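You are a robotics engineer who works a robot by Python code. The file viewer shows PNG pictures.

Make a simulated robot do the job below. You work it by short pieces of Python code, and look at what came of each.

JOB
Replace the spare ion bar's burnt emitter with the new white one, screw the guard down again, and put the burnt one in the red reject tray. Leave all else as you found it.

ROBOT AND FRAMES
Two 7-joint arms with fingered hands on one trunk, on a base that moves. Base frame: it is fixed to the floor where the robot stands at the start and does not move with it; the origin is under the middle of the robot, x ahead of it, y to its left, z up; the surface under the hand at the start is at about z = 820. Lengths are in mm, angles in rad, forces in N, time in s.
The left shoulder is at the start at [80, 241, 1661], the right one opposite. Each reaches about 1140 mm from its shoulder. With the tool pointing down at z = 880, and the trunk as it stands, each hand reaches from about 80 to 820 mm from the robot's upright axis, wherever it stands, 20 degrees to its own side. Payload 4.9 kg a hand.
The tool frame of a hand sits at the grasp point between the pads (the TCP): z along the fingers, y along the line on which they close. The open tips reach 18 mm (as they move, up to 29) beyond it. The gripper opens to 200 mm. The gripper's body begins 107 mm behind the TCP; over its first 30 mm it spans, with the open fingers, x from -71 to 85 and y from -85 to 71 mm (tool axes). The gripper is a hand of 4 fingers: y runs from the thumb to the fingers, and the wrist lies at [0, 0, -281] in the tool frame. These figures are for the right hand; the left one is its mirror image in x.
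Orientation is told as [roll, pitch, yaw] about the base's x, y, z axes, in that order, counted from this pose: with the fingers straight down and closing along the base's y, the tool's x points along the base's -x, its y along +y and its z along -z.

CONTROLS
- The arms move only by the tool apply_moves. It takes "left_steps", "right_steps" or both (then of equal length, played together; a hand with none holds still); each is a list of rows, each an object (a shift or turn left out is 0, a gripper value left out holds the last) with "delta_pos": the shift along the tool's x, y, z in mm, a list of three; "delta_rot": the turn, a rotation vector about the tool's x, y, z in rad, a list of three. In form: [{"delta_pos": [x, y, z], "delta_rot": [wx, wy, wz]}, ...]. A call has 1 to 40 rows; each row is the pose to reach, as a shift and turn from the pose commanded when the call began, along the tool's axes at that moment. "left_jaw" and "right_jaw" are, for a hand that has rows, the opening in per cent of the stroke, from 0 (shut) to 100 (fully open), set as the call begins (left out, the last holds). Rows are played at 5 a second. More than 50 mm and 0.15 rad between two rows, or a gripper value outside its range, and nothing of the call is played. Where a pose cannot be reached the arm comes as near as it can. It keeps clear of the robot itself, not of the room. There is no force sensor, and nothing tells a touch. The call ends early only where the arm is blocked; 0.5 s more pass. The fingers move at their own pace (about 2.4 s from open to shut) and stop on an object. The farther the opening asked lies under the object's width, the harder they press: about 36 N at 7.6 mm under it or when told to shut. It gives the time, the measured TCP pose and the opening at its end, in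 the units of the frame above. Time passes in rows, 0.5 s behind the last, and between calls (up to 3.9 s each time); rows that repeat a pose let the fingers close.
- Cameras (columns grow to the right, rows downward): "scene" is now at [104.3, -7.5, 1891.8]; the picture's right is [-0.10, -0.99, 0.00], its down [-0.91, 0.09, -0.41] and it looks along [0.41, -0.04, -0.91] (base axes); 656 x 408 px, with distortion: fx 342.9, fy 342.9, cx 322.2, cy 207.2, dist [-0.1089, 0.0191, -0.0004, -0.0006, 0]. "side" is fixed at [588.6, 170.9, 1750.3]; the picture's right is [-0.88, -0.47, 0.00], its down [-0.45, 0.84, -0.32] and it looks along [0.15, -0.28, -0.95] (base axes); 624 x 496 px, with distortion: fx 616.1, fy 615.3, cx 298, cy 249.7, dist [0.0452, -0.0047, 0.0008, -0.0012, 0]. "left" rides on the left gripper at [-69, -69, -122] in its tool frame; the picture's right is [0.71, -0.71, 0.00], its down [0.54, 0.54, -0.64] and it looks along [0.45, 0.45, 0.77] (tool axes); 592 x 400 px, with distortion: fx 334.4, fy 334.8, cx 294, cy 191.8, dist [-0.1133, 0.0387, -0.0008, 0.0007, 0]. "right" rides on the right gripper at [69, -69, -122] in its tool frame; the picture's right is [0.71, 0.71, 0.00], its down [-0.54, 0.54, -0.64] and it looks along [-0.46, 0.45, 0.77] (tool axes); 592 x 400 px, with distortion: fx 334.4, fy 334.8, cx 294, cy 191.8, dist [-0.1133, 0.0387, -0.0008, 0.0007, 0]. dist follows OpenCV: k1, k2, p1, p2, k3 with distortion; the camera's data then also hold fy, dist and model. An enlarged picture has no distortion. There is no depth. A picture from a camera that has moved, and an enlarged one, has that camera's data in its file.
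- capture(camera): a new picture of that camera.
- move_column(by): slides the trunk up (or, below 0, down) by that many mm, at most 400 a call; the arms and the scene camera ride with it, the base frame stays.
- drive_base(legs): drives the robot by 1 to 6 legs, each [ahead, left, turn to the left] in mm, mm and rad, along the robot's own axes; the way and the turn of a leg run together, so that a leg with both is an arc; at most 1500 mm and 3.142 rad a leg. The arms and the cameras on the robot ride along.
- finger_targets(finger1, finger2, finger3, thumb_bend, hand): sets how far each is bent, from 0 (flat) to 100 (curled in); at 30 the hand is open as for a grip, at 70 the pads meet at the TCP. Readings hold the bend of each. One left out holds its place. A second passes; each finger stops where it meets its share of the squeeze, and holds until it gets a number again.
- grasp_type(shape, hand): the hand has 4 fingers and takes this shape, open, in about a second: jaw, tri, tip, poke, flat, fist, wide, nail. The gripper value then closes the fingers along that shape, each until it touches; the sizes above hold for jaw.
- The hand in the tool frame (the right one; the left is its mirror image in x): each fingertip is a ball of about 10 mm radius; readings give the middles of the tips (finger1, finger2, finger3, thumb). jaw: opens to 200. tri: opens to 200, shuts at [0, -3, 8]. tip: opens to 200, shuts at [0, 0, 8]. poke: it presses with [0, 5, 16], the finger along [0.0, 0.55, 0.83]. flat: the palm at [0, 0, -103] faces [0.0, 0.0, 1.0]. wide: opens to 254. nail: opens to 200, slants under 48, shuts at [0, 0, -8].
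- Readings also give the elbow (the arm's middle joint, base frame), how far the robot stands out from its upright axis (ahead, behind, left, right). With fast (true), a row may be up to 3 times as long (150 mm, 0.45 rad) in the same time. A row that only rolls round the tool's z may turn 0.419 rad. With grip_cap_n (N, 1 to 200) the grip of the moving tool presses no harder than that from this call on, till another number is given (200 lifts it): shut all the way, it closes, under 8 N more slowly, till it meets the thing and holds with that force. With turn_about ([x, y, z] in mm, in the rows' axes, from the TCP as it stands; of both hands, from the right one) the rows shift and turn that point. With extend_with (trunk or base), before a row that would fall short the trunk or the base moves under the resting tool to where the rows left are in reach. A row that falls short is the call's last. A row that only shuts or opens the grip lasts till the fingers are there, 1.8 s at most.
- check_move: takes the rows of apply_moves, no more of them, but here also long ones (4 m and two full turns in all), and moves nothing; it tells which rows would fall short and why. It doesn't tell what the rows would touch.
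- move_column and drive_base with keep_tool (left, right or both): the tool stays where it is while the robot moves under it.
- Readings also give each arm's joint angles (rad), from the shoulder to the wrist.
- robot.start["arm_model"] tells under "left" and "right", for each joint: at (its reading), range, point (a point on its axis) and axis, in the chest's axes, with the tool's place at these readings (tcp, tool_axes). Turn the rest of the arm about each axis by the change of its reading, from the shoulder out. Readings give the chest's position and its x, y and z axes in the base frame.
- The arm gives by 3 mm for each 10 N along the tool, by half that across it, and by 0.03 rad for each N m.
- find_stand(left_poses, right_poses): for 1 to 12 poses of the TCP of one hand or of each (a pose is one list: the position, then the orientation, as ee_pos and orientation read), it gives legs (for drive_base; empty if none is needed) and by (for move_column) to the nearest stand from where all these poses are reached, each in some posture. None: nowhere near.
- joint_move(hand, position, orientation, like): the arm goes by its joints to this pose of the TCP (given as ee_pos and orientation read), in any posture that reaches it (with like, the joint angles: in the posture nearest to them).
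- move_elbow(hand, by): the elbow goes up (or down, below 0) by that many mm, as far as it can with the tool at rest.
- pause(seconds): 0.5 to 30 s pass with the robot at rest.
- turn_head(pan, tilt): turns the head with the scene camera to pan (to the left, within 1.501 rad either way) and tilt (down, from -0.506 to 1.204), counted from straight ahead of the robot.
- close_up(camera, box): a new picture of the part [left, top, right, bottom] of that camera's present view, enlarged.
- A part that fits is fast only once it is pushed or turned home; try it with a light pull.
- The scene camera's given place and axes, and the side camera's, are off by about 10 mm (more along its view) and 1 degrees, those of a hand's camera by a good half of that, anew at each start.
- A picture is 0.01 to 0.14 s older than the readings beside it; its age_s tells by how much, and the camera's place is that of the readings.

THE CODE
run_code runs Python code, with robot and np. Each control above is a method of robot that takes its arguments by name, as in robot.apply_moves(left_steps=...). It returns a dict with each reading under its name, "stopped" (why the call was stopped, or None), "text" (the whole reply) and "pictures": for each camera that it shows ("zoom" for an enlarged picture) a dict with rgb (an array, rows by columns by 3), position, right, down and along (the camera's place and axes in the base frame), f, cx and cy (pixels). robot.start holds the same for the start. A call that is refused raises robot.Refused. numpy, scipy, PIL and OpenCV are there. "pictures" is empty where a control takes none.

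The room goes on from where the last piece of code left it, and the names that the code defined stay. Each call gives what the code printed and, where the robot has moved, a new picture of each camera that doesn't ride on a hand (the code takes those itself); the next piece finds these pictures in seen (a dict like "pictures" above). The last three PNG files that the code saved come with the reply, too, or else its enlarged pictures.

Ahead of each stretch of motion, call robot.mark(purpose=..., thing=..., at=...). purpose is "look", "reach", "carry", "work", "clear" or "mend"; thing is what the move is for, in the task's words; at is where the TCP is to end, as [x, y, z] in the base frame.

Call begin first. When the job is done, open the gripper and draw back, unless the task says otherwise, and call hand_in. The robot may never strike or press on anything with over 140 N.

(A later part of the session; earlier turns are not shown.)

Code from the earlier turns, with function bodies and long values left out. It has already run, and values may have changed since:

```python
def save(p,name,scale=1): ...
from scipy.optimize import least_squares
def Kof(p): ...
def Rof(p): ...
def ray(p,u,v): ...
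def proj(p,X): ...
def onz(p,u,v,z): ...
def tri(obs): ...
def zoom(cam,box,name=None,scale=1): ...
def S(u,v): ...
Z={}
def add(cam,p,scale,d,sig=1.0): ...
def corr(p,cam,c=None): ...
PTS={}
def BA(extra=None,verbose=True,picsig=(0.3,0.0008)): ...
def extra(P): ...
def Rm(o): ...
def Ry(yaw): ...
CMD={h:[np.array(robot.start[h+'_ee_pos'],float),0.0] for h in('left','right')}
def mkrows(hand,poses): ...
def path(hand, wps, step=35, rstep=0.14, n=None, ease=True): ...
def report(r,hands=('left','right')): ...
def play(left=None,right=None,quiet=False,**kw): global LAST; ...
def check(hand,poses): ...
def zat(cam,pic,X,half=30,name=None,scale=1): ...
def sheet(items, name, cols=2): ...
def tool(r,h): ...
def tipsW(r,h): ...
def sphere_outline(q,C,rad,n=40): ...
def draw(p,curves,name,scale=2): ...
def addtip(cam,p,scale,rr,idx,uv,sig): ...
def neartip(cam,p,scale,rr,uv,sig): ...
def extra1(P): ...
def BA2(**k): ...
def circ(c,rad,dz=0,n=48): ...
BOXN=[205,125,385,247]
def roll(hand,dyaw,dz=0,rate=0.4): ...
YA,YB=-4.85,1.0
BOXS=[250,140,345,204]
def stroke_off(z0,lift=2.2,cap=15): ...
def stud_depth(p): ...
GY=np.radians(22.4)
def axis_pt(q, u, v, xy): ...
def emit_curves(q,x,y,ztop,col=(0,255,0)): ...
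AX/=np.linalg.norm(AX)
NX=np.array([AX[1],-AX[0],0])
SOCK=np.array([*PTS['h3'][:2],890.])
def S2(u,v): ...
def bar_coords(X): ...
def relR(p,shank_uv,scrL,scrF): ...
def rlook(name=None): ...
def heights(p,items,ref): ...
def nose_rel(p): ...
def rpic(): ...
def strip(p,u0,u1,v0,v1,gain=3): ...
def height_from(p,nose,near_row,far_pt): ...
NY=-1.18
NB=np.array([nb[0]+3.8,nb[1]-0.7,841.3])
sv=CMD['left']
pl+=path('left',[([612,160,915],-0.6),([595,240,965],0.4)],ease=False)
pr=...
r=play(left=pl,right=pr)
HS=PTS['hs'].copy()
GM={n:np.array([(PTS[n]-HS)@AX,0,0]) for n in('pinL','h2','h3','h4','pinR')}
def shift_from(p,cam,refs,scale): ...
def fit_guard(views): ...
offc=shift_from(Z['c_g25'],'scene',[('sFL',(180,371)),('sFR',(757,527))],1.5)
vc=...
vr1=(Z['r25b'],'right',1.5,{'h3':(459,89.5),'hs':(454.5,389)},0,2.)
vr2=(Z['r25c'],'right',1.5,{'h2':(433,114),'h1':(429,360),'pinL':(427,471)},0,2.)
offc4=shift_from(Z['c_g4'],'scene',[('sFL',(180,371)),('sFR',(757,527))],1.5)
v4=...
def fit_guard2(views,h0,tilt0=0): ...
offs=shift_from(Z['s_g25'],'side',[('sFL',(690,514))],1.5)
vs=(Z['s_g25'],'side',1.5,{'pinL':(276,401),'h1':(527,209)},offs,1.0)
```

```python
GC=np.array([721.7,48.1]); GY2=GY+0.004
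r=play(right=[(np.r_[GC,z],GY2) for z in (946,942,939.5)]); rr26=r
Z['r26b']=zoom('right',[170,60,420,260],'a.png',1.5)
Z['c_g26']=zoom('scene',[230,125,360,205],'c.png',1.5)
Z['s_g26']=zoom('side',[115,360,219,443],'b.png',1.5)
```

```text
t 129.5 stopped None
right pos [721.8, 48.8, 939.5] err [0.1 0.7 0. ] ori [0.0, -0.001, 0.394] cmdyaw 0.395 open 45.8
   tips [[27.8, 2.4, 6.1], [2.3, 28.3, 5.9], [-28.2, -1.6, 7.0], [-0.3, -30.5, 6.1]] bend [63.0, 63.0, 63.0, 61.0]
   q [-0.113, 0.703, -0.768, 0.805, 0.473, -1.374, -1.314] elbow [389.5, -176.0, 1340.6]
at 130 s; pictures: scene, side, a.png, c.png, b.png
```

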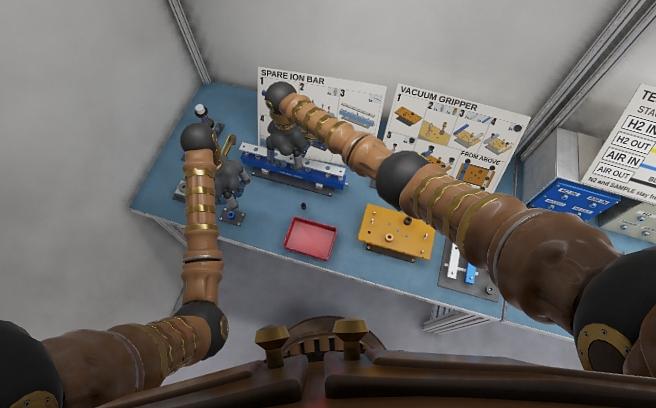

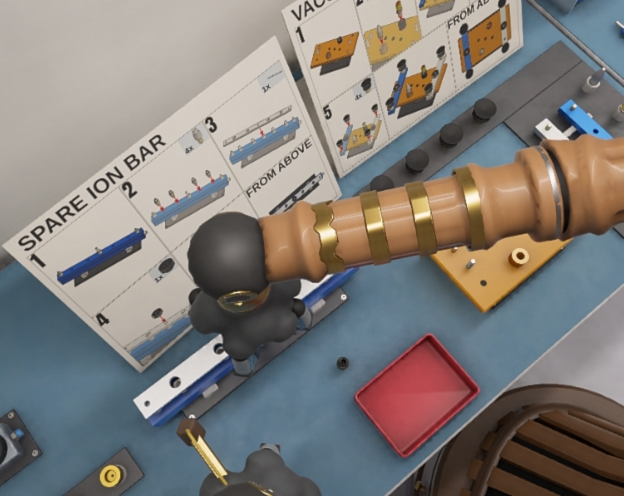

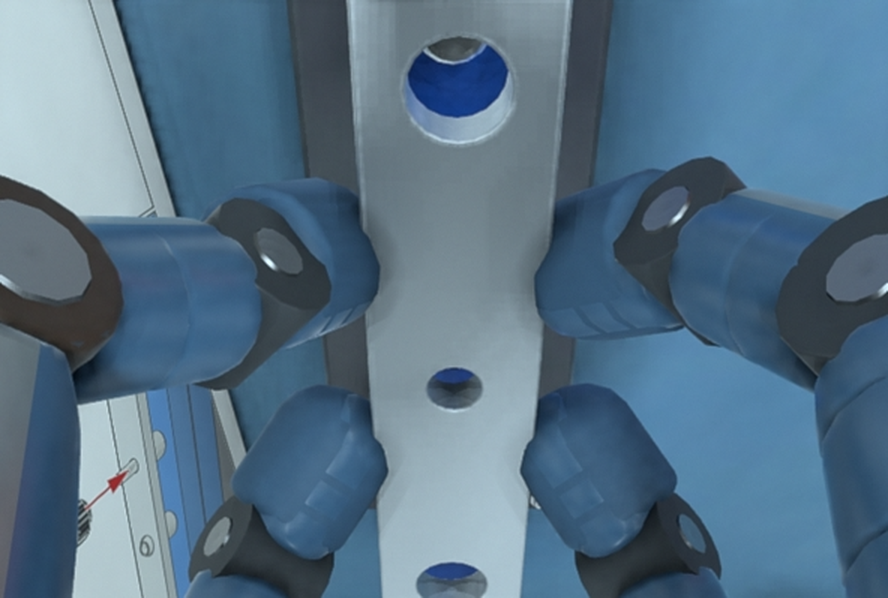

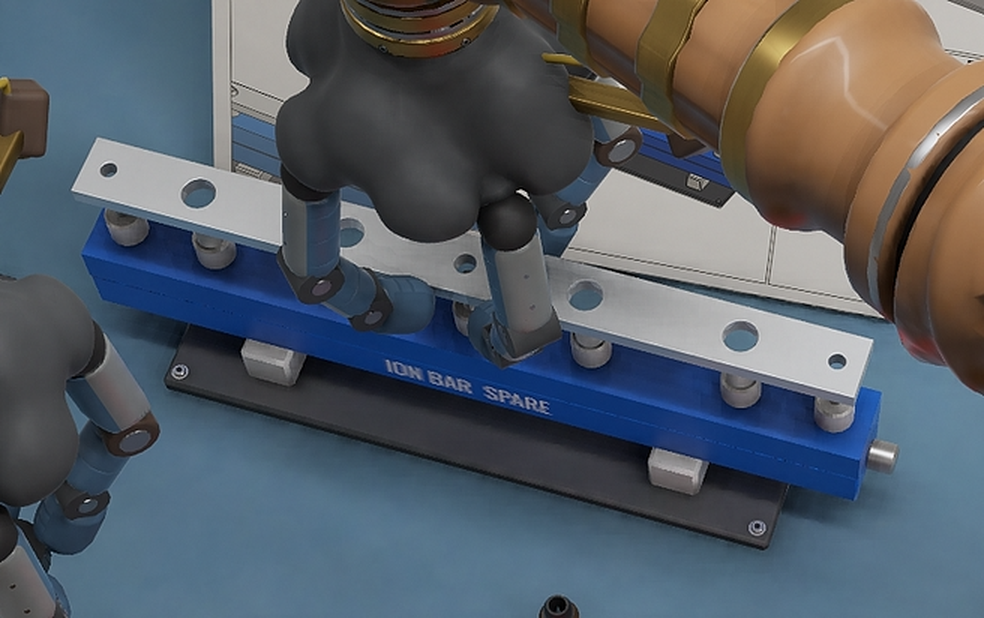

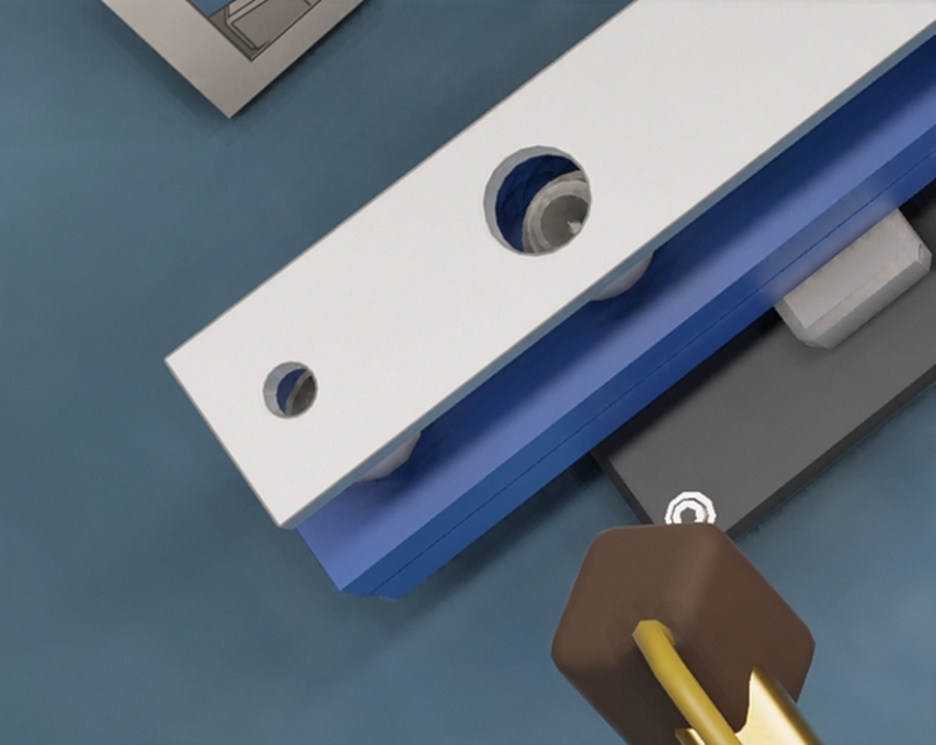

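```python
vc=(Z['c_g26'],'scene',1.5,{'pinL':(109,169.5),'h1':(198,193),'hs':(465,263.5),'h3':(585,295),'h4':(740,336),'pinR':(837,361)},shift_from(Z['c_g26'],'scene',[('sFL',(180,371)),('sFR',(757,527))],1.5),0.6)
vs=(Z['s_g26'],'side',1.5,{'pinL':(290,390),'h1':(538,200.5)},offs,1.0)
x=fit_guard2([vc,vs],23.3,-0.5)
vs0=(Z['s_g26'],'side',1.5,{'pinL':(290,390),'h1':(538,200.5)},0,1.0)
x=fit_guard2([vc,vs0],23.3,-0.5)
```

```text
along 0.09 across -0.09 height 25.14 | left end: across +1.00 height -1.25 | rms 0.83
along 0.29 across 0.27 height 24.60 | left end: across +0.98 height -1.11 | rms 0.65
at 130 s; pictures: none, as the robot has not moved
```

```python
GY3=GY2+0.005
r=play(right=[(np.r_[GC,z],GY3) for z in (937,934,931,928,925,922)]); rr27=r
Z['r27b']=zoom('right',[170,60,420,260],'a.png',1.5)
Z['c_g27']=zoom('scene',[230,125,360,205],'c.png',1.5)
Z['s_g27']=zoom('side',[115,360,219,443],'b.png',1.5)
```

```text
t 131.2 stopped None
right pos [722.2, 48.8, 921.6] err [ 0.5  0.7 -0.4] ori [-0.001, 0.002, 0.399] cmdyaw 0.4 open 45.8
   tips [[27.8, 2.4, 6.1], [2.3, 28.3, 5.9], [-28.2, -1.6, 7.0], [-0.3, -30.5, 6.1]] bend [63.0, 63.0, 63.0, 61.0]
   q [-0.145, 0.721, -0.759, 0.717, 0.487, -1.314, -1.339] elbow [387.1, -164.7, 1344.2]
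at 131 s; pictures: scene, side, a.png, c.png, b.png
```

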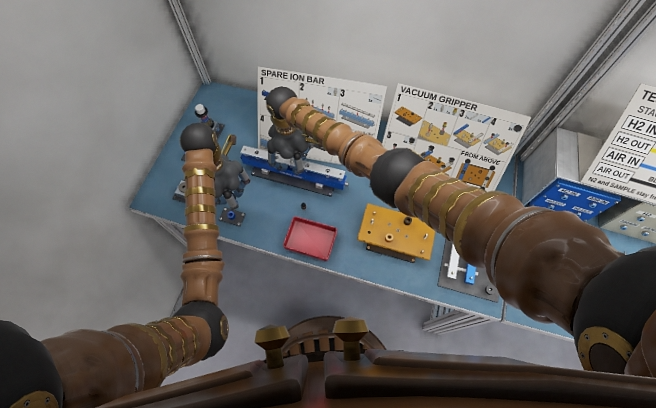

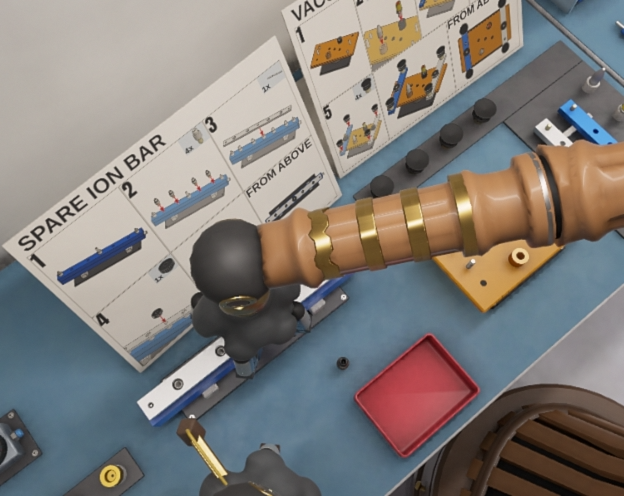

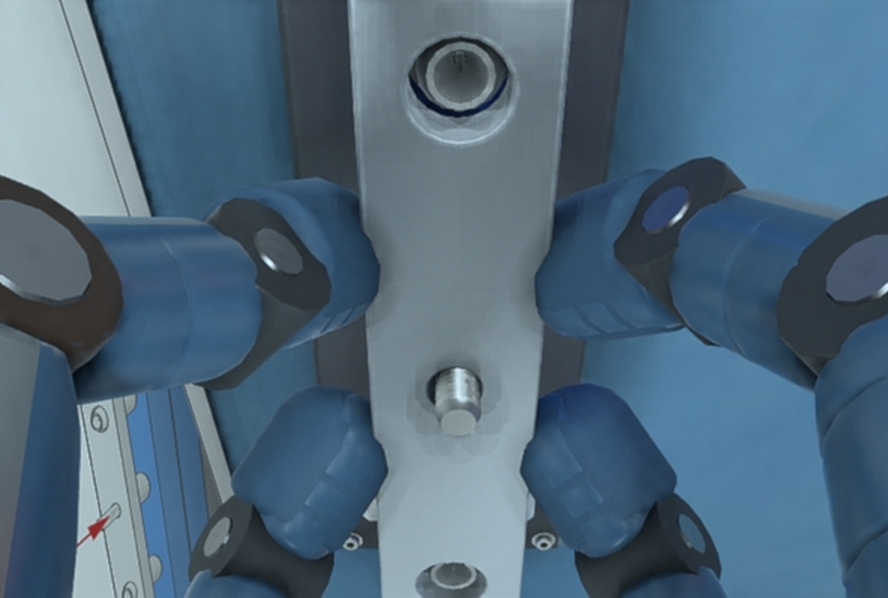

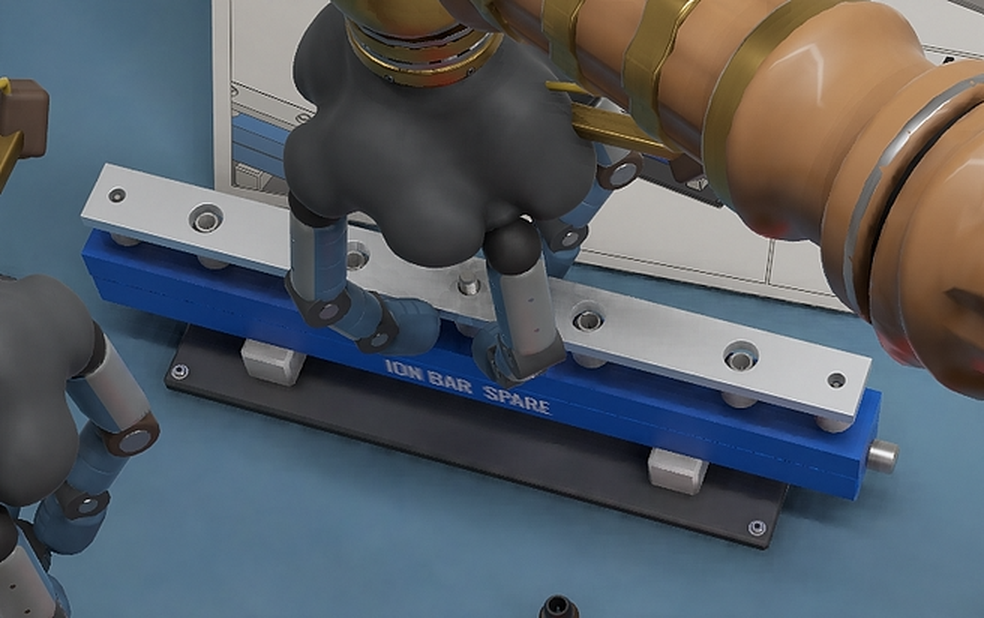

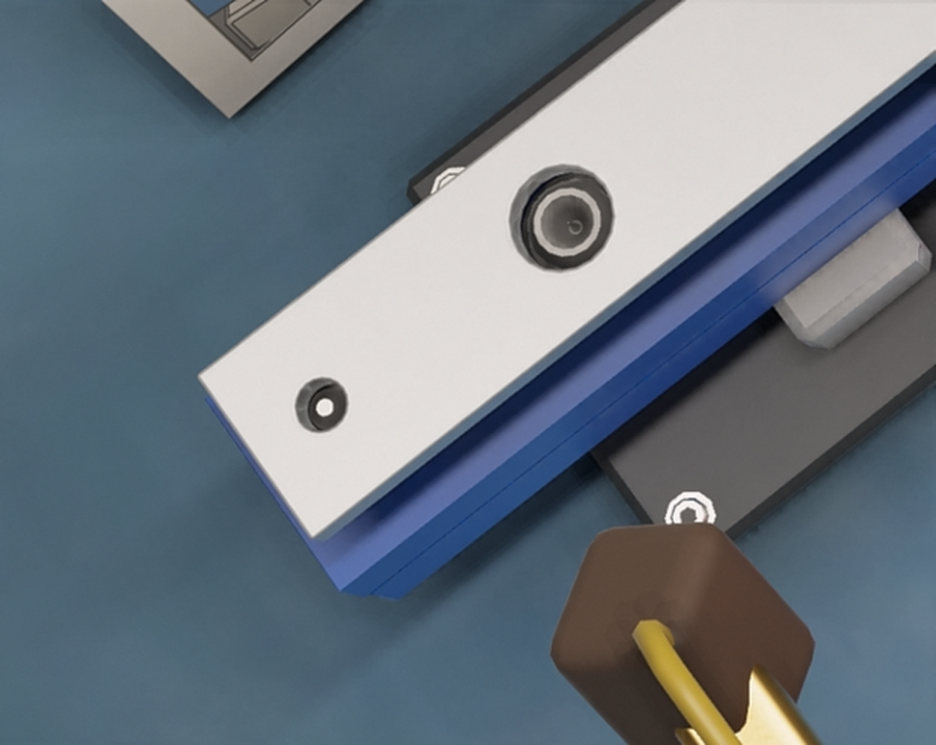

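```python
GC2=GC+[-0.4,0.2]
r=play(right=[(np.r_[GC2,z],GY3) for z in (919,916.5,914.5,913)])
robot.mark(purpose='clear',thing='guard',at=[610,-280,1030])
r=play(right=[(np.r_[GC2,913],GY3)],right_jaw=35,quiet=True)
Z['r28b']=zoom('right',[170,60,420,260],'a.png',1.5)
Z['c_g28']=zoom('scene',[280,150,360,200],'c.png',1.5)
Z['s_g28']=zoom('side',[120,360,224,443],'b.png',1.5)
```

```text
t 132.5 stopped None
right pos [721.2, 48.6, 914.7] err [-0.1  0.3  1.7] ori [-0.002, 0.001, 0.401] cmdyaw 0.4 open 46.1
   tips [[27.8, 2.4, 6.1], [2.3, 28.3, 5.9], [-28.2, -1.6, 7.0], [-0.3, -30.5, 6.1]] bend [63.0, 63.0, 63.0, 61.0]
   q [-0.161, 0.73, -0.756, 0.679, 0.494, -1.29, -1.347] elbow [392.8, -162.1, 1345.2]
at 134 s; pictures: scene, side, a.png, c.png, b.png
```

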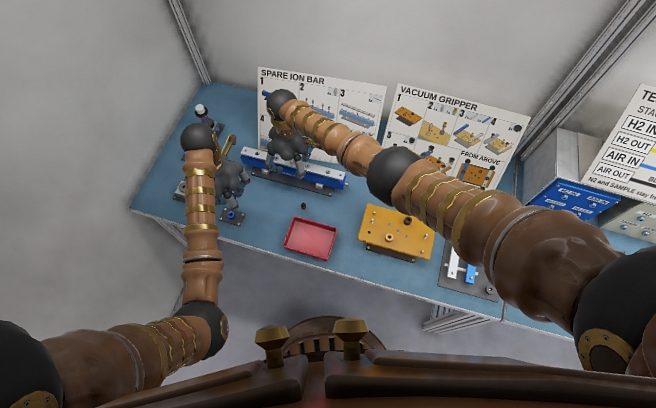

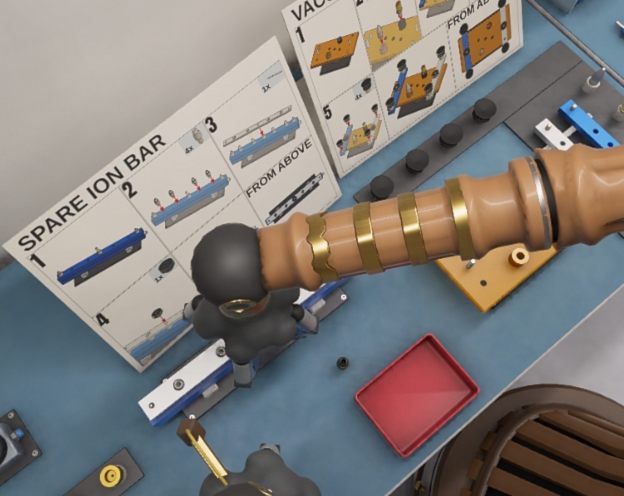

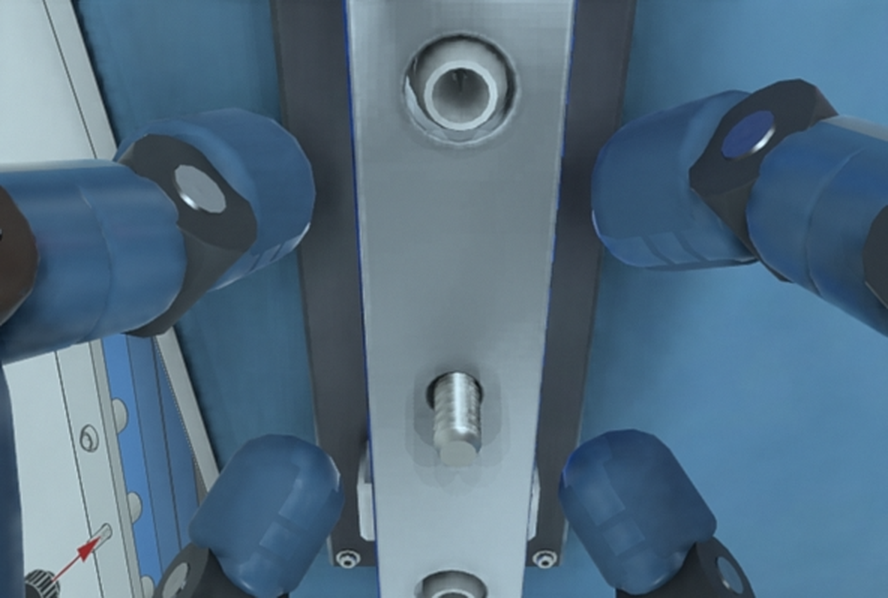

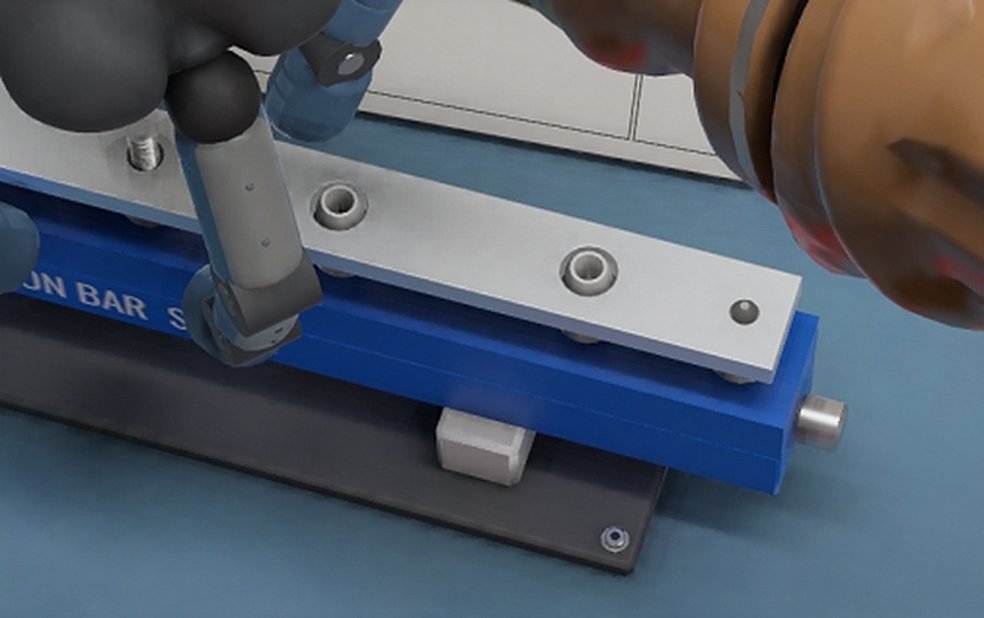

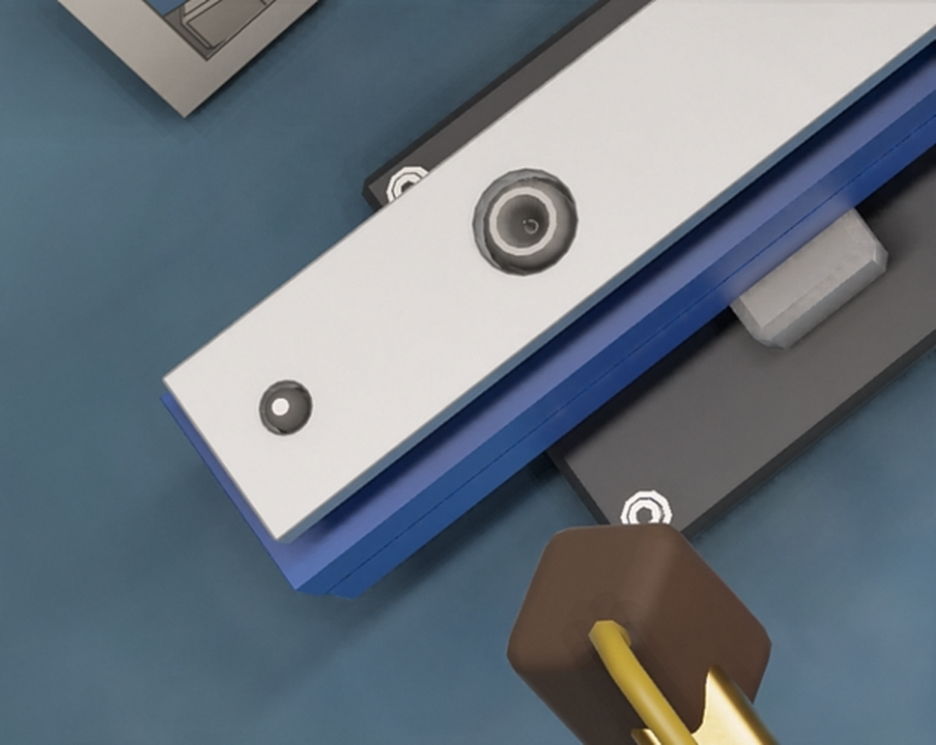

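```python
robot.mark(purpose='carry',thing='knurled nut, back onto the stud (right hand draws back)',at=[721.5,51.4,940])
pr=[(np.r_[GC2,z],GY3) for z in (919,934,952)]
sv=CMD['right']; CMD['right']=list(pr[-1]); pr+=path('right',[([695,-15,978],GY),([610,-225,985],GY)],step=35,ease=False); CMD['right']=sv
pl=[tuple(CMD['left'])]*7+path('left',[([700,85,968],0.9),([724,50.4,960],YB)],step=28)+[(np.array([724,50.4,z]),YB) for z in(956,953.5)]
print(len(pr),len(pl))
r=play(left=pl,right=pr); rl29=r
R29=robot.capture(camera='right')['pictures']['right']
Z['r29']=zat('right',R29,PTS['stud']+[0,0,5],30,'a.png',2)
Z['l29']=zoom('left',[215,80,385,240],'b.png',2)
Z['c_29']=zoom('scene',[270,145,320,176],'c.png',1.5)
```

```text
12 18
t 138.8 stopped None
left pos [721.3, 51.7, 951.8] err [-2.7  1.3 -1.7] ori [0.003, -0.004, 0.999] cmdyaw 1.0 open 25.9
   tips [[-19.1, 0.4, 8.1], [-0.2, 20.2, 8.3], [21.7, 0.2, 6.8], [0.4, -21.0, 7.5]] bend [66.0, 66.0, 65.0, 64.0]
   q [-0.422, 0.511, 0.236, 1.035, -0.12, -1.531, 2.791] elbow [317.7, 145.0, 1291.7]
right pos [611.3, -221.2, 985.8] err [1.3 3.8 0.8] ori [0.002, 0.001, 0.393] cmdyaw 0.391 open 71.0
   tips [[45.2, 0.2, 8.0], [0.2, 45.0, 7.7], [-45.0, 0.3, 7.9], [0.1, -45.7, 7.9]] bend [56.0, 56.0, 56.0, 56.0]
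   q [0.663, 0.227, -0.841, 1.609, 0.169, -1.758, -1.766] elbow [200.8, -296.2, 1233.7]
at 139 s; pictures: scene, side, a.png, b.png, c.png
```

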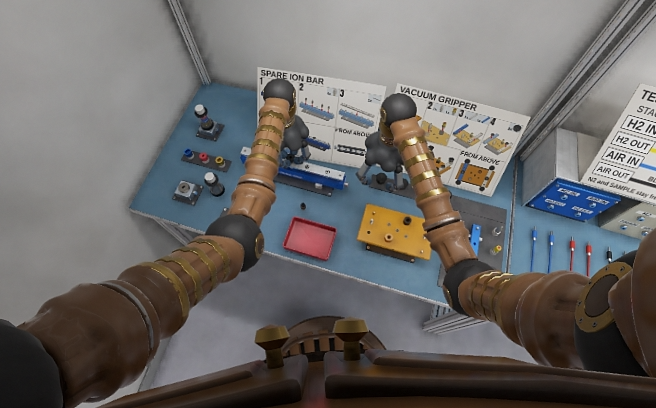

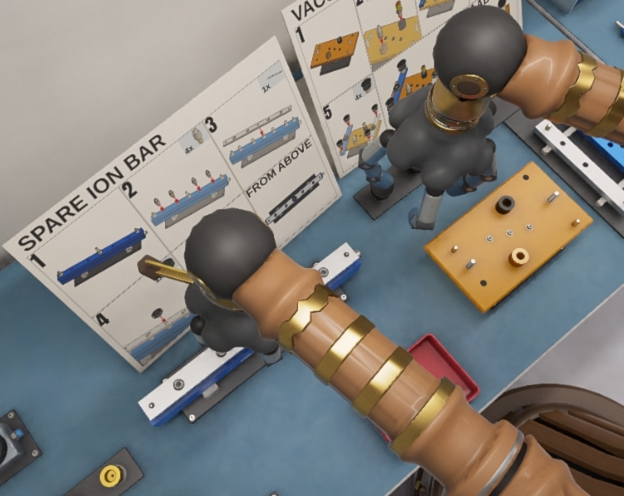

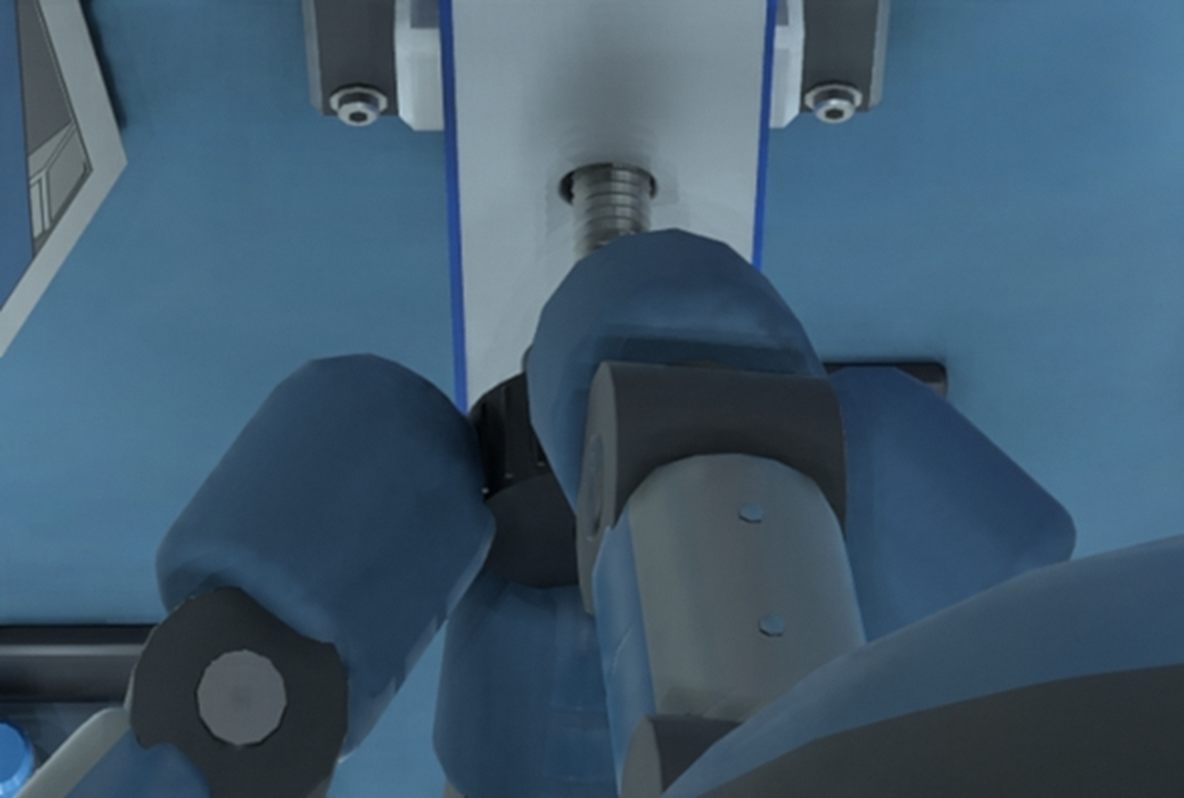

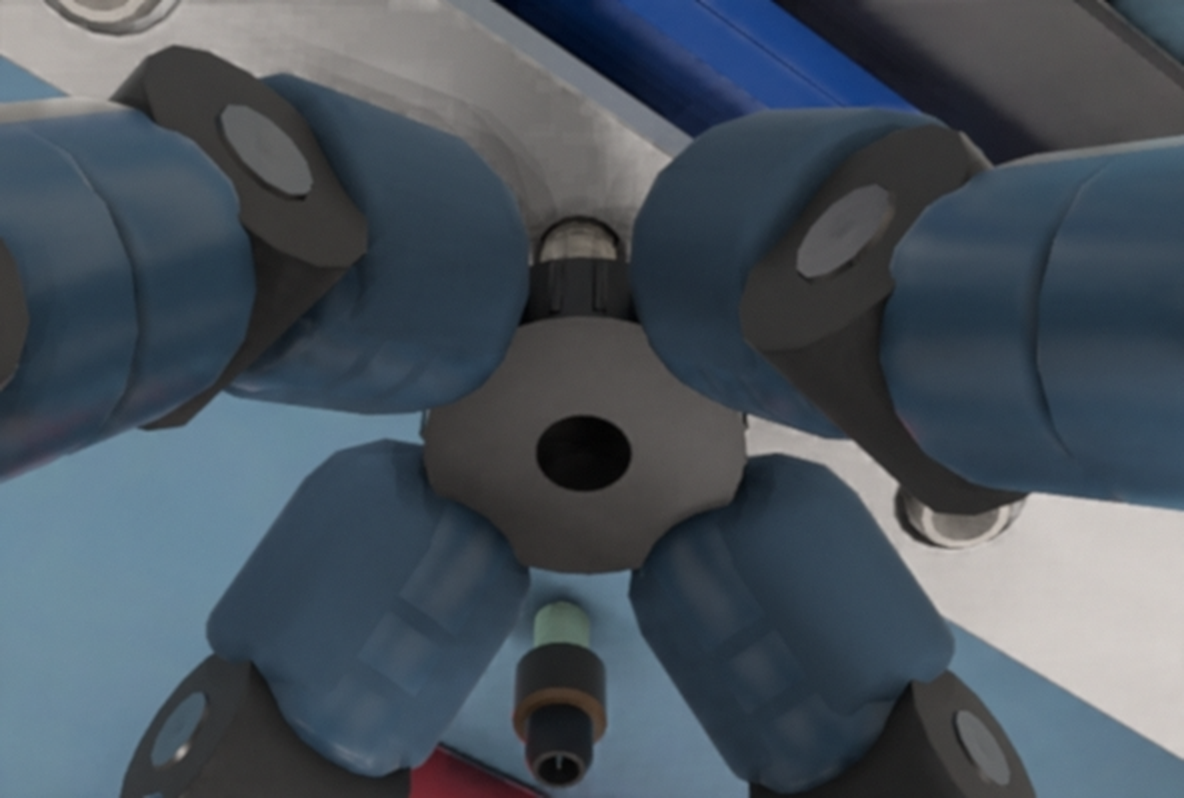

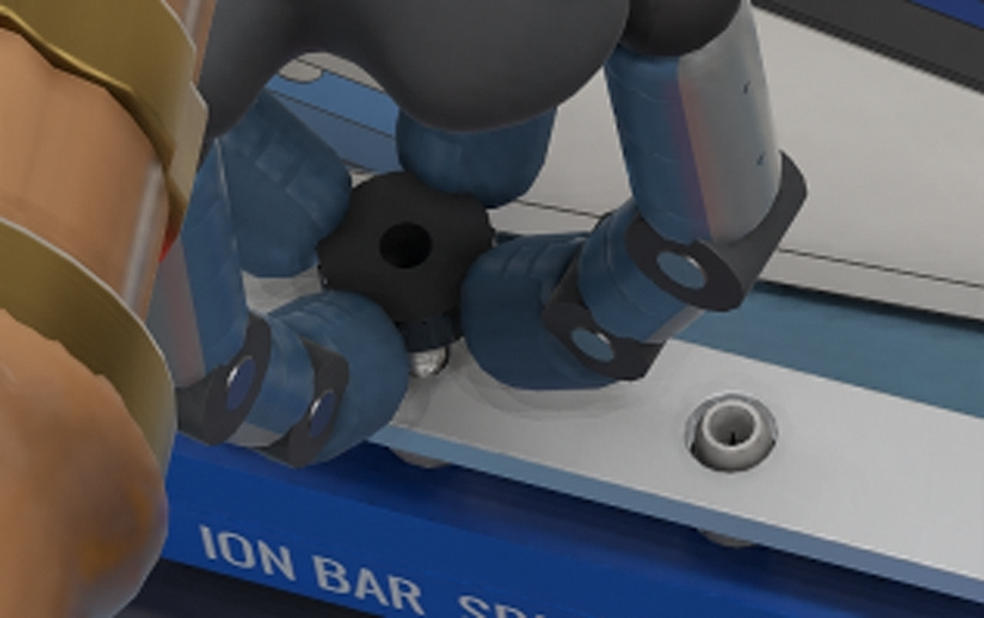

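```python
STUD=np.array([721.55,51.47])
ql=corr(Z['l29'],'left'); qc=corr(Z['c_29'],'scene')
dl=STUD-ql['position'][:2]; dl/=np.linalg.norm(dl)
near=np.r_[STUD-dl*4.0,913.4]
offl=np.array(S2(580,222))-proj(ql,near)[0]
e3=np.array([*SOCK[:2],914.8]); offc=np.array(S(731,424))-proj(qc,e3)[0]
print(offl,offc, np.array(S2(961,514))-proj(ql,e3)[0])
X,res=tri([(ql,*(np.array(S2(584,453))-offl)),(qc,*(np.array(S(406,245))-offc))]); print(X,res,X[:2]-STUD)
for z in (946.5,947.5,948.5): print(z,onz(ql,*(np.array(S2(584,453))-offl),z)[:2]-STUD,onz(qc,*(np.array(S(406,245))-offc),z)[:2]-STUD)
```

```text
[ 2.93 -6.56] [ 1.09 -3.64] [ 3.13 -1.01]
[720.42  50.89 946.82] [0.3 0.3] [-1.13 -0.58]
946.5 [-1.32 -0.96] [-0.99 -0.24]
947.5 [-0.6 -0.8] [-1.64 -0.3 ]
948.5 [ 0.11 -0.65] [-2.29 -0.36]
at 139 s; pictures: none, as the robot has not moved
```

```python
SC=np.array([724.3,50.9])
r=play(left=[(np.r_[SC,z],YB) for z in (951.5,949,946.5,944,941.5,939.5,938.2)])
Z['l30']=zoom('left',BOXS,'a.png'); print(stud_depth(Z['l30']))
Z['c_30']=zoom('scene',[270,145,320,176],'c.png',1.5)
```

```text
t 140.7 stopped None
left pos [721.3, 53.5, 939.8] err [-3.   2.6  1.6] ori [0.003, -0.005, 0.999] cmdyaw 1.0 open 26.0
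   tips [[-19.1, 0.4, 8.1], [-0.2, 20.2, 8.3], [21.7, 0.2, 6.8], [-0.5, -22.5, 7.2]] bend [66.0, 66.0, 66.0, 64.0]
   q [-0.419, 0.517, 0.237, 0.997, -0.122, -1.497, 2.791] elbow [316.2, 146.3, 1290.7]
(7.59, (303.0, 235, 122))
at 141 s; pictures: scene, side, a.png, c.png
```

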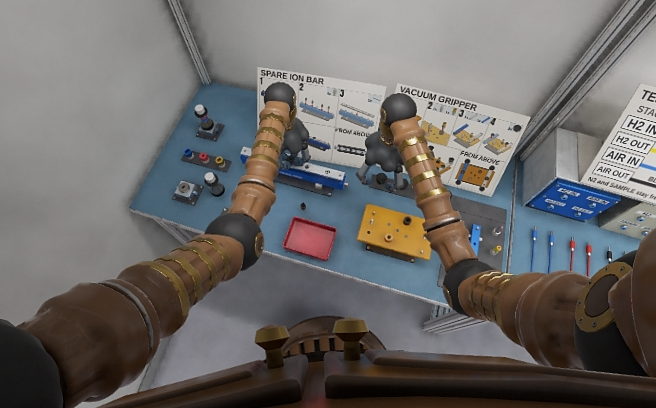

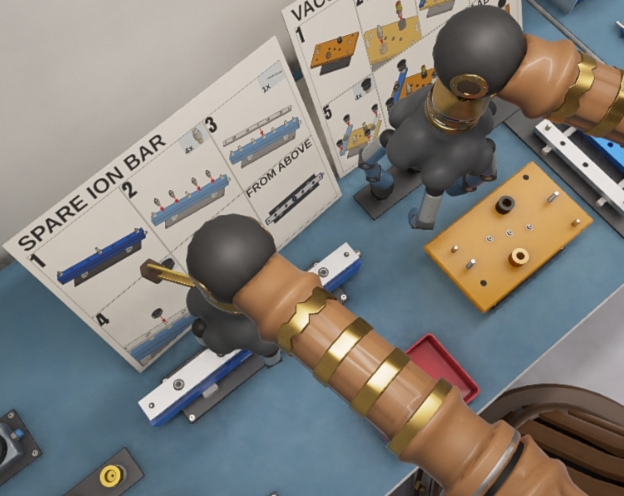

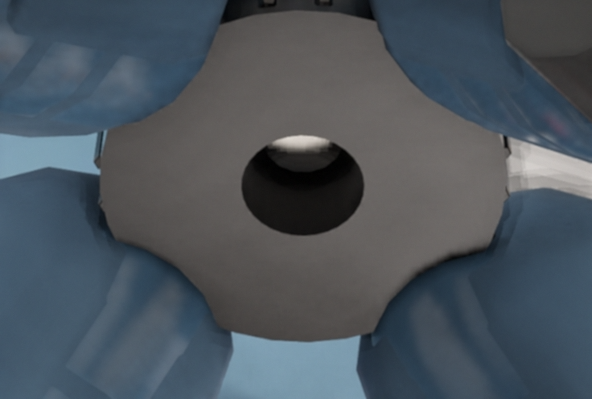

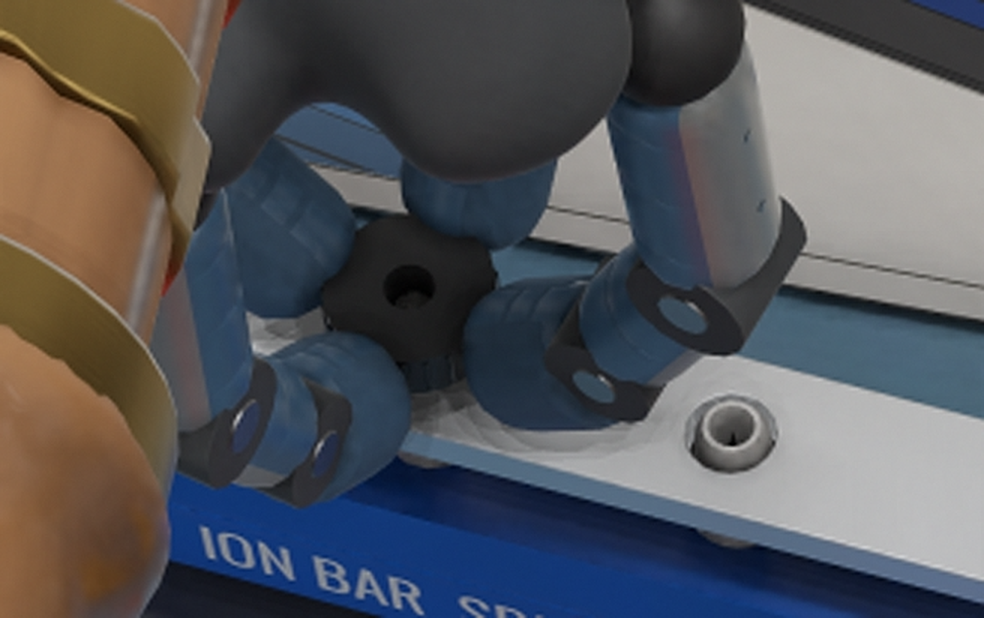

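```python
robot.mark(purpose='work',thing='screw the knurled nut down on the guard',at=[721.5,51.4,934])
def roll_to(c,yaw,rate=0.4):
    p,y=CMD['left']; n=int(np.ceil(abs(yaw-y)/rate))+1
    w=np.ones(n); w[0]=w[-1]=.5; t=np.cumsum(w)/w.sum()
    return [(p+(np.array(c)-p)*a,y+(yaw-y)*a) for a in t]
SC=np.array([724.0,50.4])
r=play(left=roll_to(np.r_[SC,936.6],YA))
Z['l31']=zoom('left',BOXS); print(stud_depth(Z['l31']))
sheet([(Z['l30'],'left',[]),(Z['l31'],'left',[])],'a.png')
```

```text
t 144.5 stopped None
left pos [719.6, 52.1, 938.9] err [-4.4  1.7  2.3] ori [0.002, 0.002, 1.424] cmdyaw 1.433 open 25.5
   tips [[-19.1, 0.4, 8.1], [-0.2, 20.2, 8.3], [21.7, 0.2, 6.8], [0.1, -21.3, 6.6]] bend [66.0, 66.0, 66.0, 64.0]
   q [0.115, 0.602, -0.798, 0.988, 0.422, -1.445, -2.754] elbow [359.9, 245.6, 1311.7]
(4.71, (300.0, 239, 122))
at 145 s; pictures: scene, side, a.png
```

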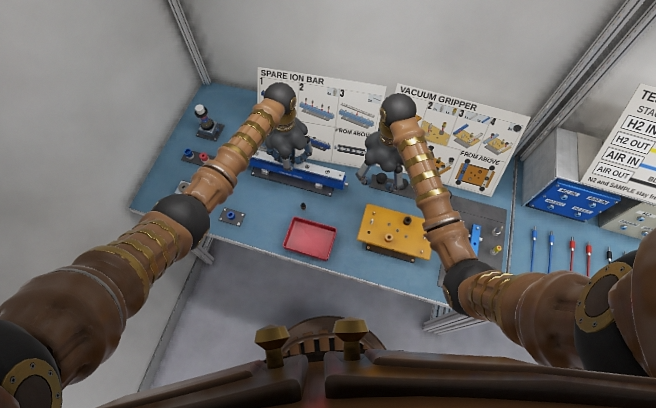

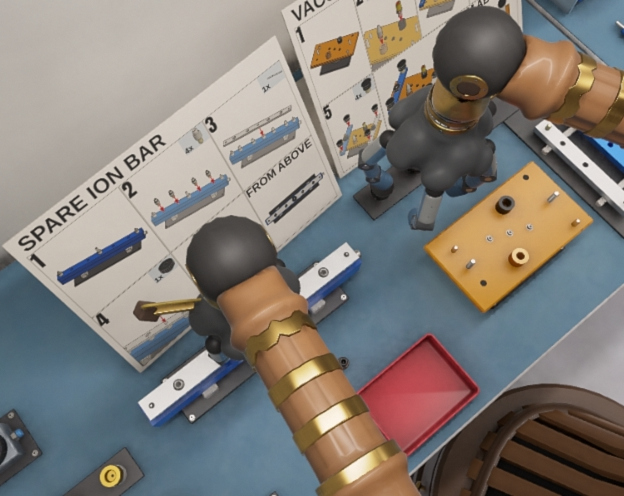

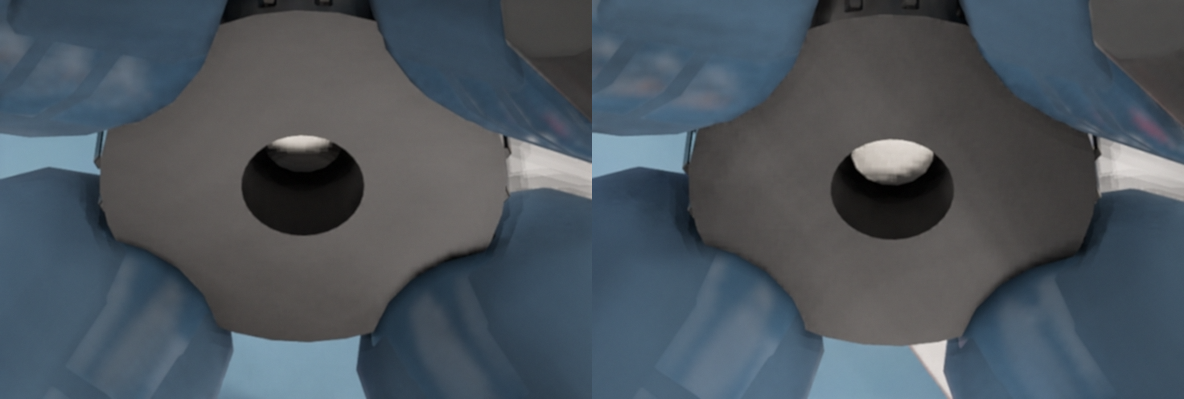

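```python
def stroke_on(z0,dyaw=None,cap=15,drop=1.3):
    p,y=CMD['left']; c=np.r_[SC,z0]
    play(left=[(p,y)]*2+roll_to(c,YB),left_jaw=21,quiet=True)
    r=play(left=[(c,YB)],left_jaw=0,grip_cap_n=cap,quiet=True); print('grip',r['left_ee_pos'],r['left_opening'],tipsW(r,'left').mean(0),r['time'])
    a=zoom('left',BOXS)
    ye=YA if dyaw is None else YB-dyaw
    r=play(left=roll_to(c-[0,0,drop*(YB-ye)/5.85],ye),quiet=True); print('end ',r['left_ee_pos'],r['left_opening'],tipsW(r,'left').mean(0),'yaw err',(r['left_orientation'][2]-ye+np.pi)%(2*np.pi)-np.pi,r['time'])
    b=zoom('left',BOXS); print(stud_depth(a),stud_depth(b))
    return a,b
a1,b1=stroke_on(937.3)
a2,b2=stroke_on(936.1)
sheet([(x_,'left',[]) for x_ in(a1,b1,a2,b2)],'a.png')
```

```text
grip [719.9, 51.0, 936.6] 23.0 [720.29  51.27 928.67] 150.9
end  [720.9, 50.3, 934.9] 23.0 [721.12  50.62 926.98] yaw err -0.0001853071795867578 154.8
(5.29, (287.0, 241, 124)) (3.33, (285.5, 244, 123))
grip [720.3, 52.4, 935.0] 26.7 [720.88  52.21 927.  ] 161.1
end  [720.7, 51.3, 933.4] 25.3 [721.26  51.34 925.97] yaw err -0.0031853071795868715 165.0
(3.56, (304.0, 230, 124)) (2.18, (297.0, 239, 124))
at 165 s; pictures: scene, side, a.png
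```

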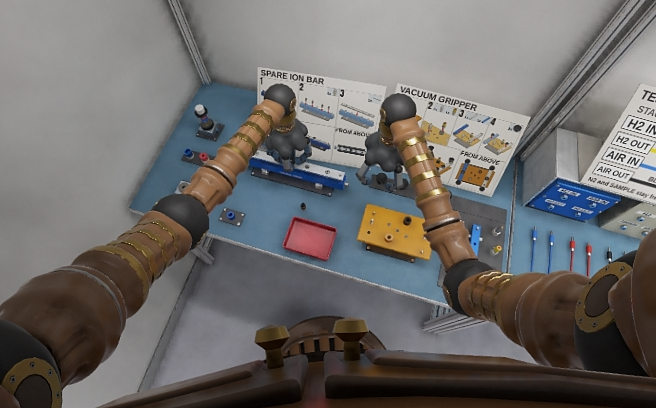

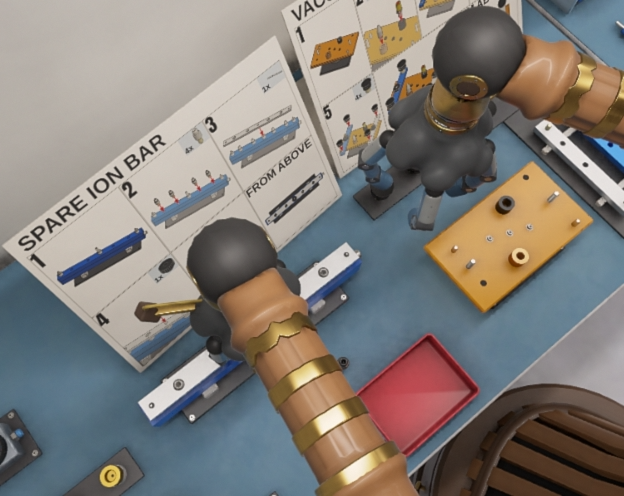

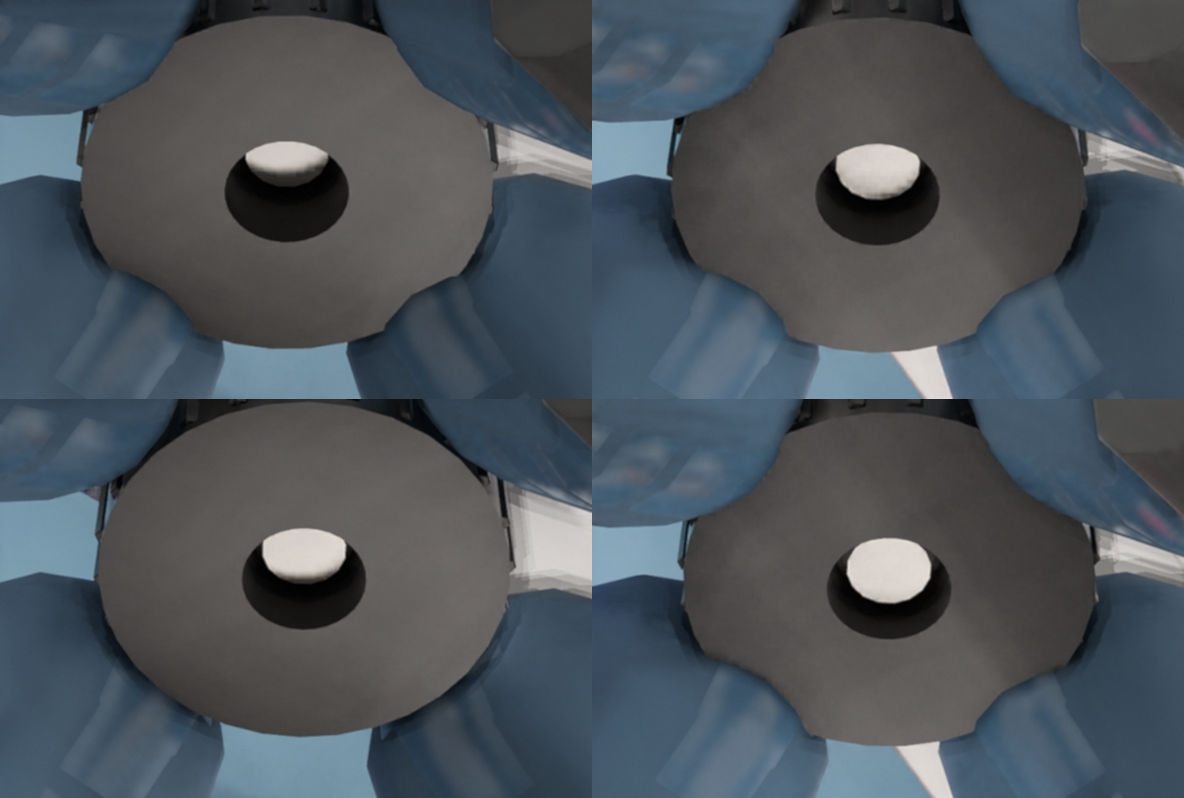

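```python
a3,b3=stroke_on(935.0,drop=1.2)
sheet([(x_,'left',[]) for x_ in(a3,b3)],'a.png')
Z['g33']=zoom('left',BOXN)
sheet([(Z['g0'],'left',[]),(Z['g33'],'left',[])],'b.png')
```

```text
grip [721.0, 51.4, 934.7] 23.2 [720.91  51.75 926.67] 171.5
end  [721.0, 50.9, 932.5] 23.5 [720.91  51.01 924.5 ] yaw err -0.005185307179587539 175.2
(2.18, (287.5, 247, 123)) (1.03, (286.0, 248, 122))
at 175 s; pictures: scene, side, a.png, b.png
```

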